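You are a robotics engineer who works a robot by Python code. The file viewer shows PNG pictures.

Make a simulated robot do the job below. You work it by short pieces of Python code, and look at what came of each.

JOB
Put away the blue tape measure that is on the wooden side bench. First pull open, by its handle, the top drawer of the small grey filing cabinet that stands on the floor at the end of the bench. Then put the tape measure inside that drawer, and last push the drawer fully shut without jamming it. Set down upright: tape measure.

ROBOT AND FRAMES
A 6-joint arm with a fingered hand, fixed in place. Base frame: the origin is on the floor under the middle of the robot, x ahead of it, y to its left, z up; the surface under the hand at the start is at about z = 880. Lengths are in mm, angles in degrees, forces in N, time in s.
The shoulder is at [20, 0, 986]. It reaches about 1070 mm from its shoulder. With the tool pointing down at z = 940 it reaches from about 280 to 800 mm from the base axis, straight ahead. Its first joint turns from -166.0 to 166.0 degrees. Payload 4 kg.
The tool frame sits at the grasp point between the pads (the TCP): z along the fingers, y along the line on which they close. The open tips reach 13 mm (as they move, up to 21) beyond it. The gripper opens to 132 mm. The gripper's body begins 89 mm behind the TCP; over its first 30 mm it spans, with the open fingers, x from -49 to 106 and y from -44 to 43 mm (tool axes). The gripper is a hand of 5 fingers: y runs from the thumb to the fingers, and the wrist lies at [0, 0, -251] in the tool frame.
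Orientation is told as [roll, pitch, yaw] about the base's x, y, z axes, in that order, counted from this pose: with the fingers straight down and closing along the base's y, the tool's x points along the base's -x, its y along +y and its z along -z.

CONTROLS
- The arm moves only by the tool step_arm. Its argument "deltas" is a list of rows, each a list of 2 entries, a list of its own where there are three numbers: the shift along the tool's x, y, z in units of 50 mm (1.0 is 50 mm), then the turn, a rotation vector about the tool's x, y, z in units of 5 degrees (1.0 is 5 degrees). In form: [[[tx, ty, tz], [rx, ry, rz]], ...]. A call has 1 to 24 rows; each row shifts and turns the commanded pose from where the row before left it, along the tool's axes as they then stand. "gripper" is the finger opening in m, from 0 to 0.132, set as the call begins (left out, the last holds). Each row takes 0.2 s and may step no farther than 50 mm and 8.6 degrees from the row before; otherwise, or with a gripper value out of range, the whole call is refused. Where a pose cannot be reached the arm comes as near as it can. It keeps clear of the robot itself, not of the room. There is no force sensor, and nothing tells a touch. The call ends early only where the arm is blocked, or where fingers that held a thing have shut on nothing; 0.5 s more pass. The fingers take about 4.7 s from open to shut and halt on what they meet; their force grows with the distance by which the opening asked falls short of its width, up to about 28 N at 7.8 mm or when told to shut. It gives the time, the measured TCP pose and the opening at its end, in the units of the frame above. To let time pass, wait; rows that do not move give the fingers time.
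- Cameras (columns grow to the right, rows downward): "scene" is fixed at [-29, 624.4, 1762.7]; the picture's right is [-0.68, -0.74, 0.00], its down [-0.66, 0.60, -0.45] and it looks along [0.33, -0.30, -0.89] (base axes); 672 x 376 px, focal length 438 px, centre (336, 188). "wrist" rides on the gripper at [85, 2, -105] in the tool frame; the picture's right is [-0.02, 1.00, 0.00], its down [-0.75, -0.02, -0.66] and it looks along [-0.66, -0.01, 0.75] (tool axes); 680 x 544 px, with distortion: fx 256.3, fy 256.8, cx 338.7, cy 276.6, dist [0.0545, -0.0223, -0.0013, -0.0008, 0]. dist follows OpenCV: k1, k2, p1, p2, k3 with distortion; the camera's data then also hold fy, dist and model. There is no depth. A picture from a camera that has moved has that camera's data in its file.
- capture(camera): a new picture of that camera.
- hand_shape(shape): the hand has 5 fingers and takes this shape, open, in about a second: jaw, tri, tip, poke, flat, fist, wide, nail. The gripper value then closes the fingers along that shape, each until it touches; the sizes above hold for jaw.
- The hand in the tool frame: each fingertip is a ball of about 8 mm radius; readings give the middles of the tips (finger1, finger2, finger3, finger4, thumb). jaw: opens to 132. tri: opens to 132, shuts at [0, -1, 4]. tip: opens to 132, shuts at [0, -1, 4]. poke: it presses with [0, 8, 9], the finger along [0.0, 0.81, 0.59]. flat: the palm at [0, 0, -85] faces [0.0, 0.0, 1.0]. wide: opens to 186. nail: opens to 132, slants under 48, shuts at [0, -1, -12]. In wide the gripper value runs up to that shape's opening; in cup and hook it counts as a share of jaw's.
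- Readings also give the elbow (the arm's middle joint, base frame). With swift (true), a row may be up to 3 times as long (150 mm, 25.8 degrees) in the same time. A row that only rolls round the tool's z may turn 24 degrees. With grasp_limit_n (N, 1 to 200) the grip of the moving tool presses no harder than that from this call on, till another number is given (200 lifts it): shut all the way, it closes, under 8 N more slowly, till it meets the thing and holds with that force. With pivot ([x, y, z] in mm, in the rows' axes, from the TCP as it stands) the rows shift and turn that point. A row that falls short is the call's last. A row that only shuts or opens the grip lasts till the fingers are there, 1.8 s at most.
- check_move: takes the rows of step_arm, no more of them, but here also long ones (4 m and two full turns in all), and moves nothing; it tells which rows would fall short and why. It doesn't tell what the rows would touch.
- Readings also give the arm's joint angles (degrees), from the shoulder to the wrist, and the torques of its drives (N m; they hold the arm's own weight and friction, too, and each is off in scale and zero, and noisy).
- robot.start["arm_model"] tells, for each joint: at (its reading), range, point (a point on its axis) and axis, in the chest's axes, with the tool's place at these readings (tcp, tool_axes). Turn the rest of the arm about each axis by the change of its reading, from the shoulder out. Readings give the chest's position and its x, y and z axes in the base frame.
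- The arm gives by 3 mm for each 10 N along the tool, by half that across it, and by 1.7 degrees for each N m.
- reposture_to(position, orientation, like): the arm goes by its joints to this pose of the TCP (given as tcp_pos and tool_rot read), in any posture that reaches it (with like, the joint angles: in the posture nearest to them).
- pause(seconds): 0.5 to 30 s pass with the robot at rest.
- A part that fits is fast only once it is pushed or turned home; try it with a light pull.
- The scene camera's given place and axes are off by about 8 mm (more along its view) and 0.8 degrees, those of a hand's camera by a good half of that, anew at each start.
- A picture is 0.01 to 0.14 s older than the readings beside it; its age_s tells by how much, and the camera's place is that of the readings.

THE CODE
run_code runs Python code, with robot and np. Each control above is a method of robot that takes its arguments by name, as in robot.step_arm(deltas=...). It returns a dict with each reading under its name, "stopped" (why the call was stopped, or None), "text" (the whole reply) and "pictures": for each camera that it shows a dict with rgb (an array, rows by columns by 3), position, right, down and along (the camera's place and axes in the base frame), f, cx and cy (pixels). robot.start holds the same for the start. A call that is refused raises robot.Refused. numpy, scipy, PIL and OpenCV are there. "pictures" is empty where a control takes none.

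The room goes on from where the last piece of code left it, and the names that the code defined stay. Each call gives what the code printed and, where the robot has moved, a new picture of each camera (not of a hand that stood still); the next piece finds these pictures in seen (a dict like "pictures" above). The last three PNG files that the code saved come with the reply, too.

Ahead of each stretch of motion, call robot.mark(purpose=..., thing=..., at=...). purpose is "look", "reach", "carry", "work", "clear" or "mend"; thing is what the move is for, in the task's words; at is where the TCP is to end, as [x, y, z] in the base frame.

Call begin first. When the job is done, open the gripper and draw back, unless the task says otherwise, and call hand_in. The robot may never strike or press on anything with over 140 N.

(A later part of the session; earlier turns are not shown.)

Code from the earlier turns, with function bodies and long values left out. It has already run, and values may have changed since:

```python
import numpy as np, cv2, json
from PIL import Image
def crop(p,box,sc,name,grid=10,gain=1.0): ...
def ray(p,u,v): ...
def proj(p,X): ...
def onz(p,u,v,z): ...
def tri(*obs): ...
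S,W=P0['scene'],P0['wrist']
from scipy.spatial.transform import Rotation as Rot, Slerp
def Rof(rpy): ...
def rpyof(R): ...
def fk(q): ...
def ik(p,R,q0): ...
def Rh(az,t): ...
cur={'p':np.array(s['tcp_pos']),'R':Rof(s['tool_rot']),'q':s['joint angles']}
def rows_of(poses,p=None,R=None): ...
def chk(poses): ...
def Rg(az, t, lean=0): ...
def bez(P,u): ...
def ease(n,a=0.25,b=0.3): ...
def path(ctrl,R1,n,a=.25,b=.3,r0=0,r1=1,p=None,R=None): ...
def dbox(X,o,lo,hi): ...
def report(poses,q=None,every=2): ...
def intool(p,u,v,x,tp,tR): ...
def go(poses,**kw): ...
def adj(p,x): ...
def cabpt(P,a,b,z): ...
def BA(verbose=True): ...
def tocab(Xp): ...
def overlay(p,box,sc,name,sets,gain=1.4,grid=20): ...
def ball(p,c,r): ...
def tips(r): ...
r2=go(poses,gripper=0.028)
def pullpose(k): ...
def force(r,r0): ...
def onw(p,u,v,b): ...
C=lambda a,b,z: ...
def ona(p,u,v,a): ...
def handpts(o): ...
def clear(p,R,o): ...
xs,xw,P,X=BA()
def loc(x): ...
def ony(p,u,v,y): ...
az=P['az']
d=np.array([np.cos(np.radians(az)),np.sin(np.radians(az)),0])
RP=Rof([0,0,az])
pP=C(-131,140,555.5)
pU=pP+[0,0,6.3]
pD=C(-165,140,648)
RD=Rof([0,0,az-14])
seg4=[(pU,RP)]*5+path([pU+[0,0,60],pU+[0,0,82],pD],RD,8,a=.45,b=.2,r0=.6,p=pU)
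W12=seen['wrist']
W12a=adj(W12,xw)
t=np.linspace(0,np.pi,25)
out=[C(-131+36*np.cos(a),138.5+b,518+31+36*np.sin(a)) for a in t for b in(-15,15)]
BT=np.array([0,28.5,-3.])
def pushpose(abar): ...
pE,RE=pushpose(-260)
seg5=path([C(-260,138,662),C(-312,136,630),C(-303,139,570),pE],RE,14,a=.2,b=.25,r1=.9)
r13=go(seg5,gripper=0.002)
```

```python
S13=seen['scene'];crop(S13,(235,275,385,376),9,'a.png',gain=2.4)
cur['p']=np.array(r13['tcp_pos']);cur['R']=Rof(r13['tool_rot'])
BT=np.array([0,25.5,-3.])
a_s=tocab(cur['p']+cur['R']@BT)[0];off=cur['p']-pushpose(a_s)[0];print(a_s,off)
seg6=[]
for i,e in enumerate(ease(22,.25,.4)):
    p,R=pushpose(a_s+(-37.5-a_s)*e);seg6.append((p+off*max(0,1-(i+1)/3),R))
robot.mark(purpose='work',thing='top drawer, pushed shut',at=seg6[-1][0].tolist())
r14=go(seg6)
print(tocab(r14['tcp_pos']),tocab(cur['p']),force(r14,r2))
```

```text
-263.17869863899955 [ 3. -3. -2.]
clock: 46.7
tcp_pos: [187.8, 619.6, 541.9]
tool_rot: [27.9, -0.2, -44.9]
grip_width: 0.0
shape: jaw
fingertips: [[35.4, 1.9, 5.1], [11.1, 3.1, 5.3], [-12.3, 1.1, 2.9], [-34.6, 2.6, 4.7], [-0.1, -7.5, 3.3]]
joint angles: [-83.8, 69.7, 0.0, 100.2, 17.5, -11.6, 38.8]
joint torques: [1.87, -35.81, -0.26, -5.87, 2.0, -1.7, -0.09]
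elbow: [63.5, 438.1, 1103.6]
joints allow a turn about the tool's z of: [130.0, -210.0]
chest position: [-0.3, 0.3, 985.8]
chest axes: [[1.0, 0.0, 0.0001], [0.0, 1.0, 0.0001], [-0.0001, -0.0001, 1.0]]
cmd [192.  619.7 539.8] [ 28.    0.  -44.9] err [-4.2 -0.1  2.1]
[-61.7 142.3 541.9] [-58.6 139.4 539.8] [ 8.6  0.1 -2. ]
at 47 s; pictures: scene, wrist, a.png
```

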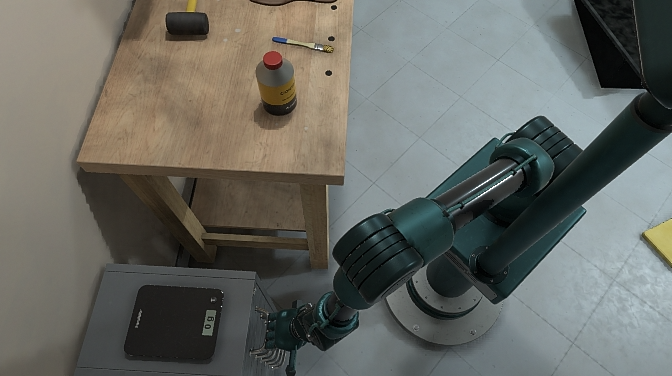

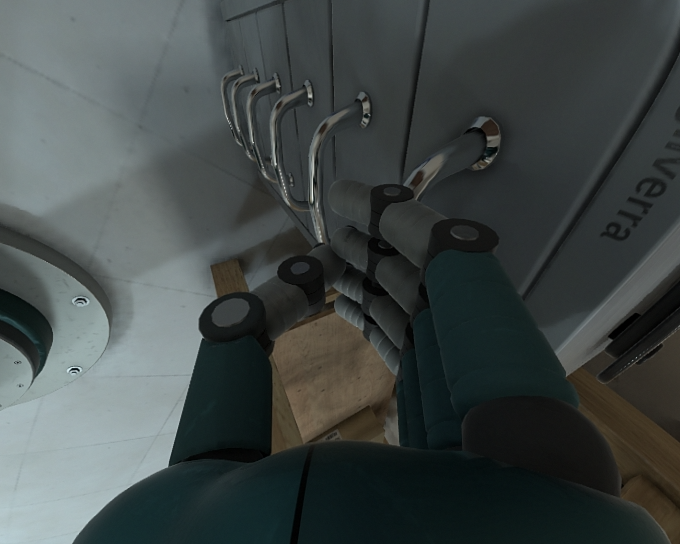

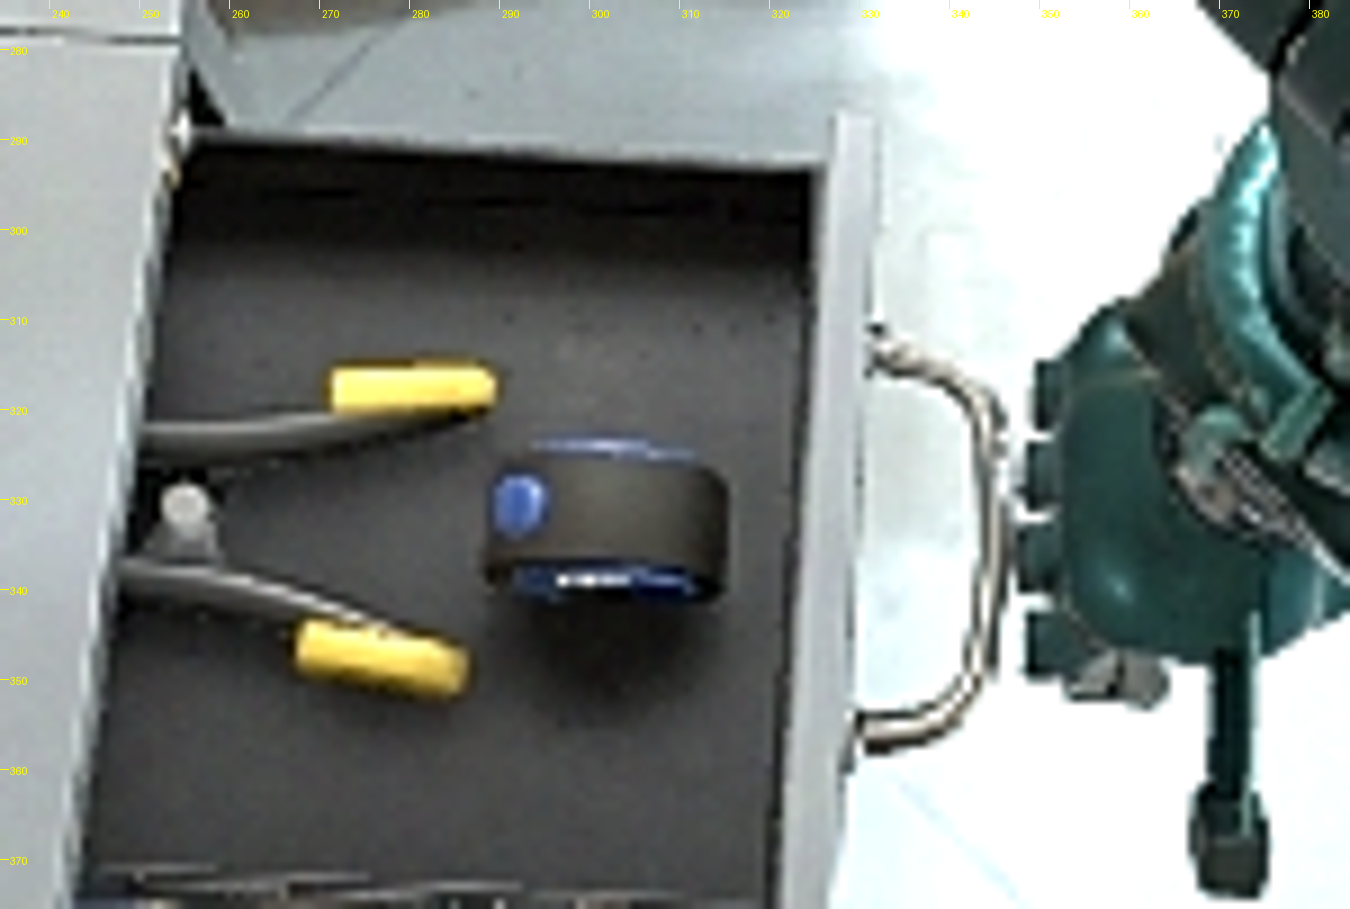

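```python
W14=seen['wrist'];W14a=adj(W14,xw);S14=seen['scene']
pr=[cabpt(P,-1,P['wd']/2+P['hl'],P['hz']-i*P['pit']) for i in range(6)]
overlay(W14,(210,0,680,320),3.4,'a.png',[(proj(W14a,pr),'lime'),(proj(W14a,[pr[0]-5*d]),'red')],gain=2)
a=crop(S,(230,265,290,376),8,'t.png',gain=1.6);b=crop(S14,(230,265,290,376),8,'t.png',gain=1.6)
im=Image.new('RGB',(a.width*2,a.height));im.paste(a,(0,0));im.paste(b,(a.width,0));im.save('t.png')
for i,uv in enumerate(((484,143.5),(364,109),(308,93),(276,83))):print(tocab(onz(W14a,*uv,P['hz']-i*P['pit'])))
```

```text
[  2.7 191.5 554.4]
[ -0.5 192.2 457.8]
[ -2.7 191.8 361.2]
[ -3.8 191.7 264.6]
at 47 s; pictures: a.png, t.png
```

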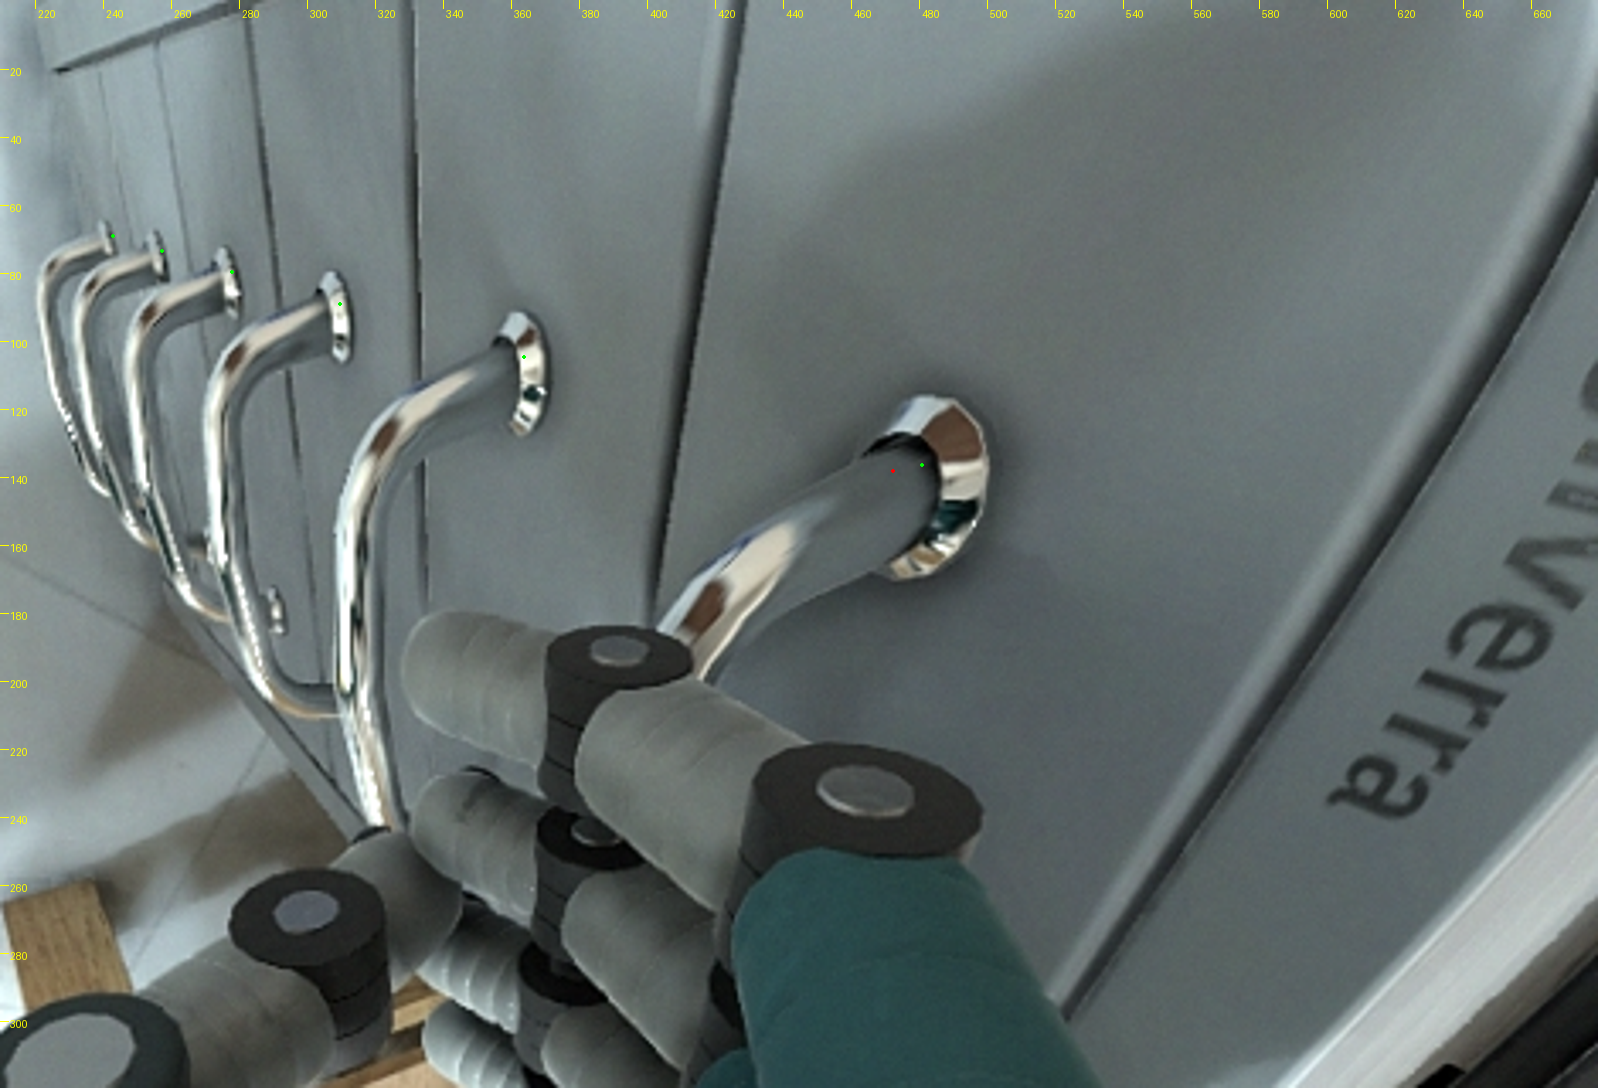

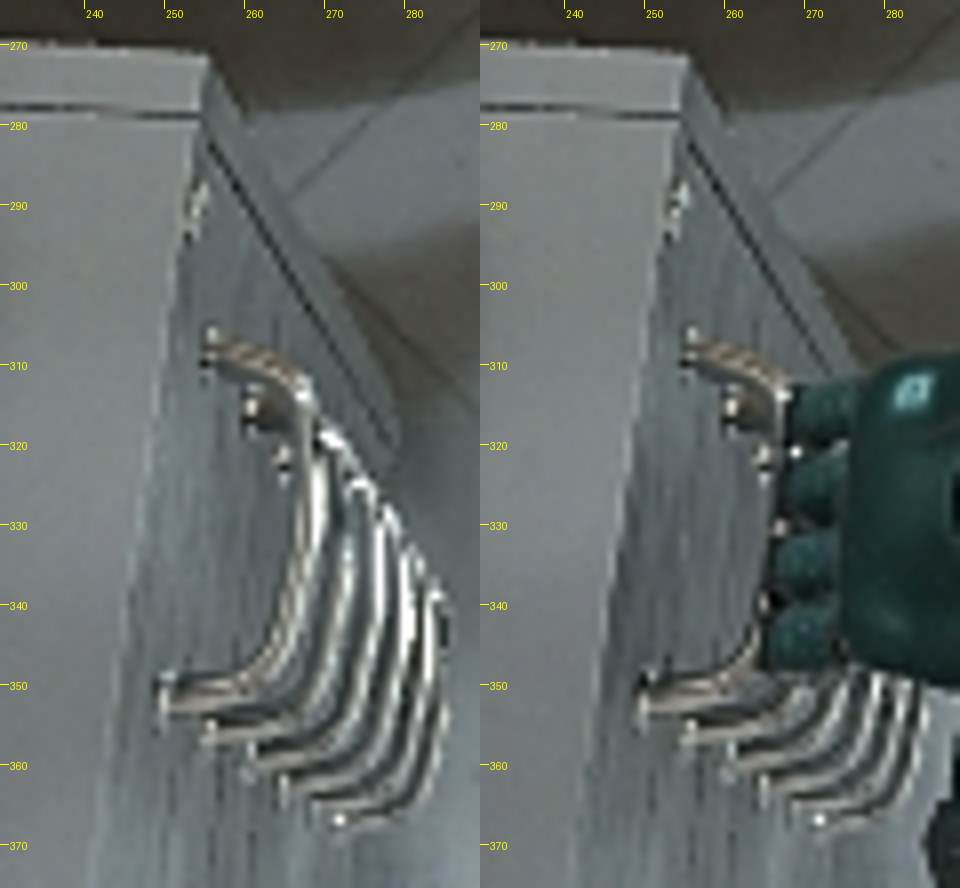

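```python
pF=C(-165,130,730);RF=Rh(az,78)
seg7=path([C(-110,139,552),C(-150,135,620),pF],RF,12,a=.15,b=.4,r0=.1)
print([tocab(p) for p,R in seg7[:3]])
c=chk(seg7)['text'];print(c)
if c.startswith('every'):
    robot.mark(purpose='clear',thing='top drawer',at=pF.tolist())
    r15=go(seg7,gripper=0.132)
```

```text
[array([-65.6, 139.3, 541.8]), array([-85.2, 138.8, 551.7]), array([-104.9,  137.9,  569.2])]
every row is in reach
fingertips at the last pose, as now bent (base frame): [[98.0, 567.0, 727.0], [115.0, 552.0, 727.0], [131.0, 533.0, 728.0], [149.0, 518.0, 727.0], [116.0, 535.0, 727.0]]
clock: 49.6
tcp_pos: [120.6, 540.4, 732.7]
tool_rot: [12.0, -0.1, -44.8]
grip_width: 131.1
shape: jaw
fingertips: [[35.2, 73.5, 4.2], [11.7, 73.4, 5.0], [-12.1, 74.4, 5.7], [-35.4, 73.9, 5.0], [0.1, -75.6, 2.9]]
joint angles: [-84.1, 42.5, 0.0, 115.7, 7.8, 12.4, 36.5]
joint torques: [-0.49, -29.07, -0.29, -3.96, 0.24, 0.0, -0.11]
elbow: [51.4, 334.4, 1292.0]
joints allow a turn about the tool's z of: [130.0, -200.0]
chest position: [-0.2, 0.4, 985.8]
chest axes: [[1.0, 0.0, 0.0], [0.0, 1.0, 0.0], [0.0, 0.0, 1.0]]
cmd [123.5 537.8 730. ] [ 12.    0.  -44.9] err [-2.9  2.6  2.7]
at 50 s; pictures: scene, wrist
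```

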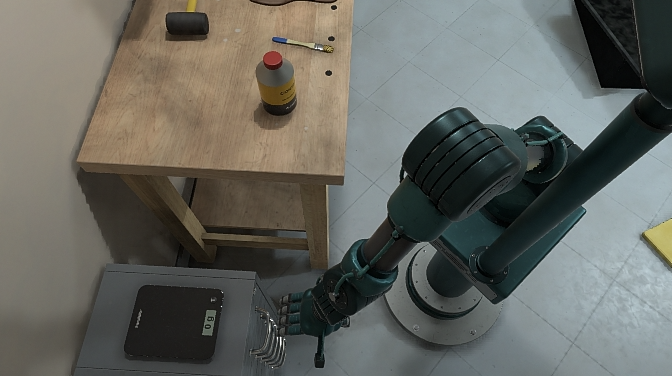

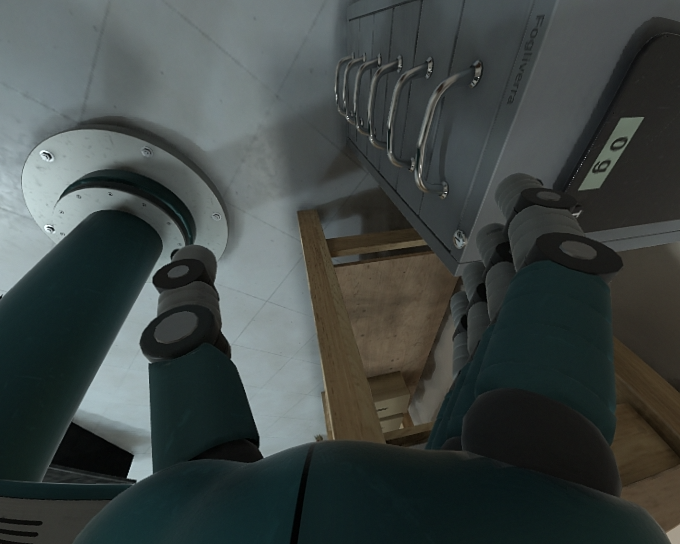

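```python
SF=seen['scene']
g0=cv2.cvtColor(S['rgb'],cv2.COLOR_RGB2GRAY).astype(np.float32);g1=cv2.cvtColor(SF['rgb'],cv2.COLOR_RGB2GRAY).astype(np.float32)
for n,(a,b,c,e) in {'top handle':(247,340,268,355),'bottle':(252,48,296,118),'scale':(120,280,228,365),'mallet':(160,2,215,42),'cabinet corner':(235,262,262,300)}.items():
    m=cv2.matchTemplate(g1[b-2:e+2,a-2:c+2],g0[b:e,a:c],cv2.TM_CCOEFF_NORMED);print(n,np.array(np.unravel_index(m.argmax(),m.shape))-2,round(float(m.max()),3))
```

```text
top handle [0 0] 0.99
bottle [0 0] 0.998
scale [0 0] 0.996
mallet [0 0] 1.0
cabinet corner [0 0] 0.995
at 50 s; pictures: none, as the robot has not moved
```

Request:
hand_in()

```text
Handed in.
```

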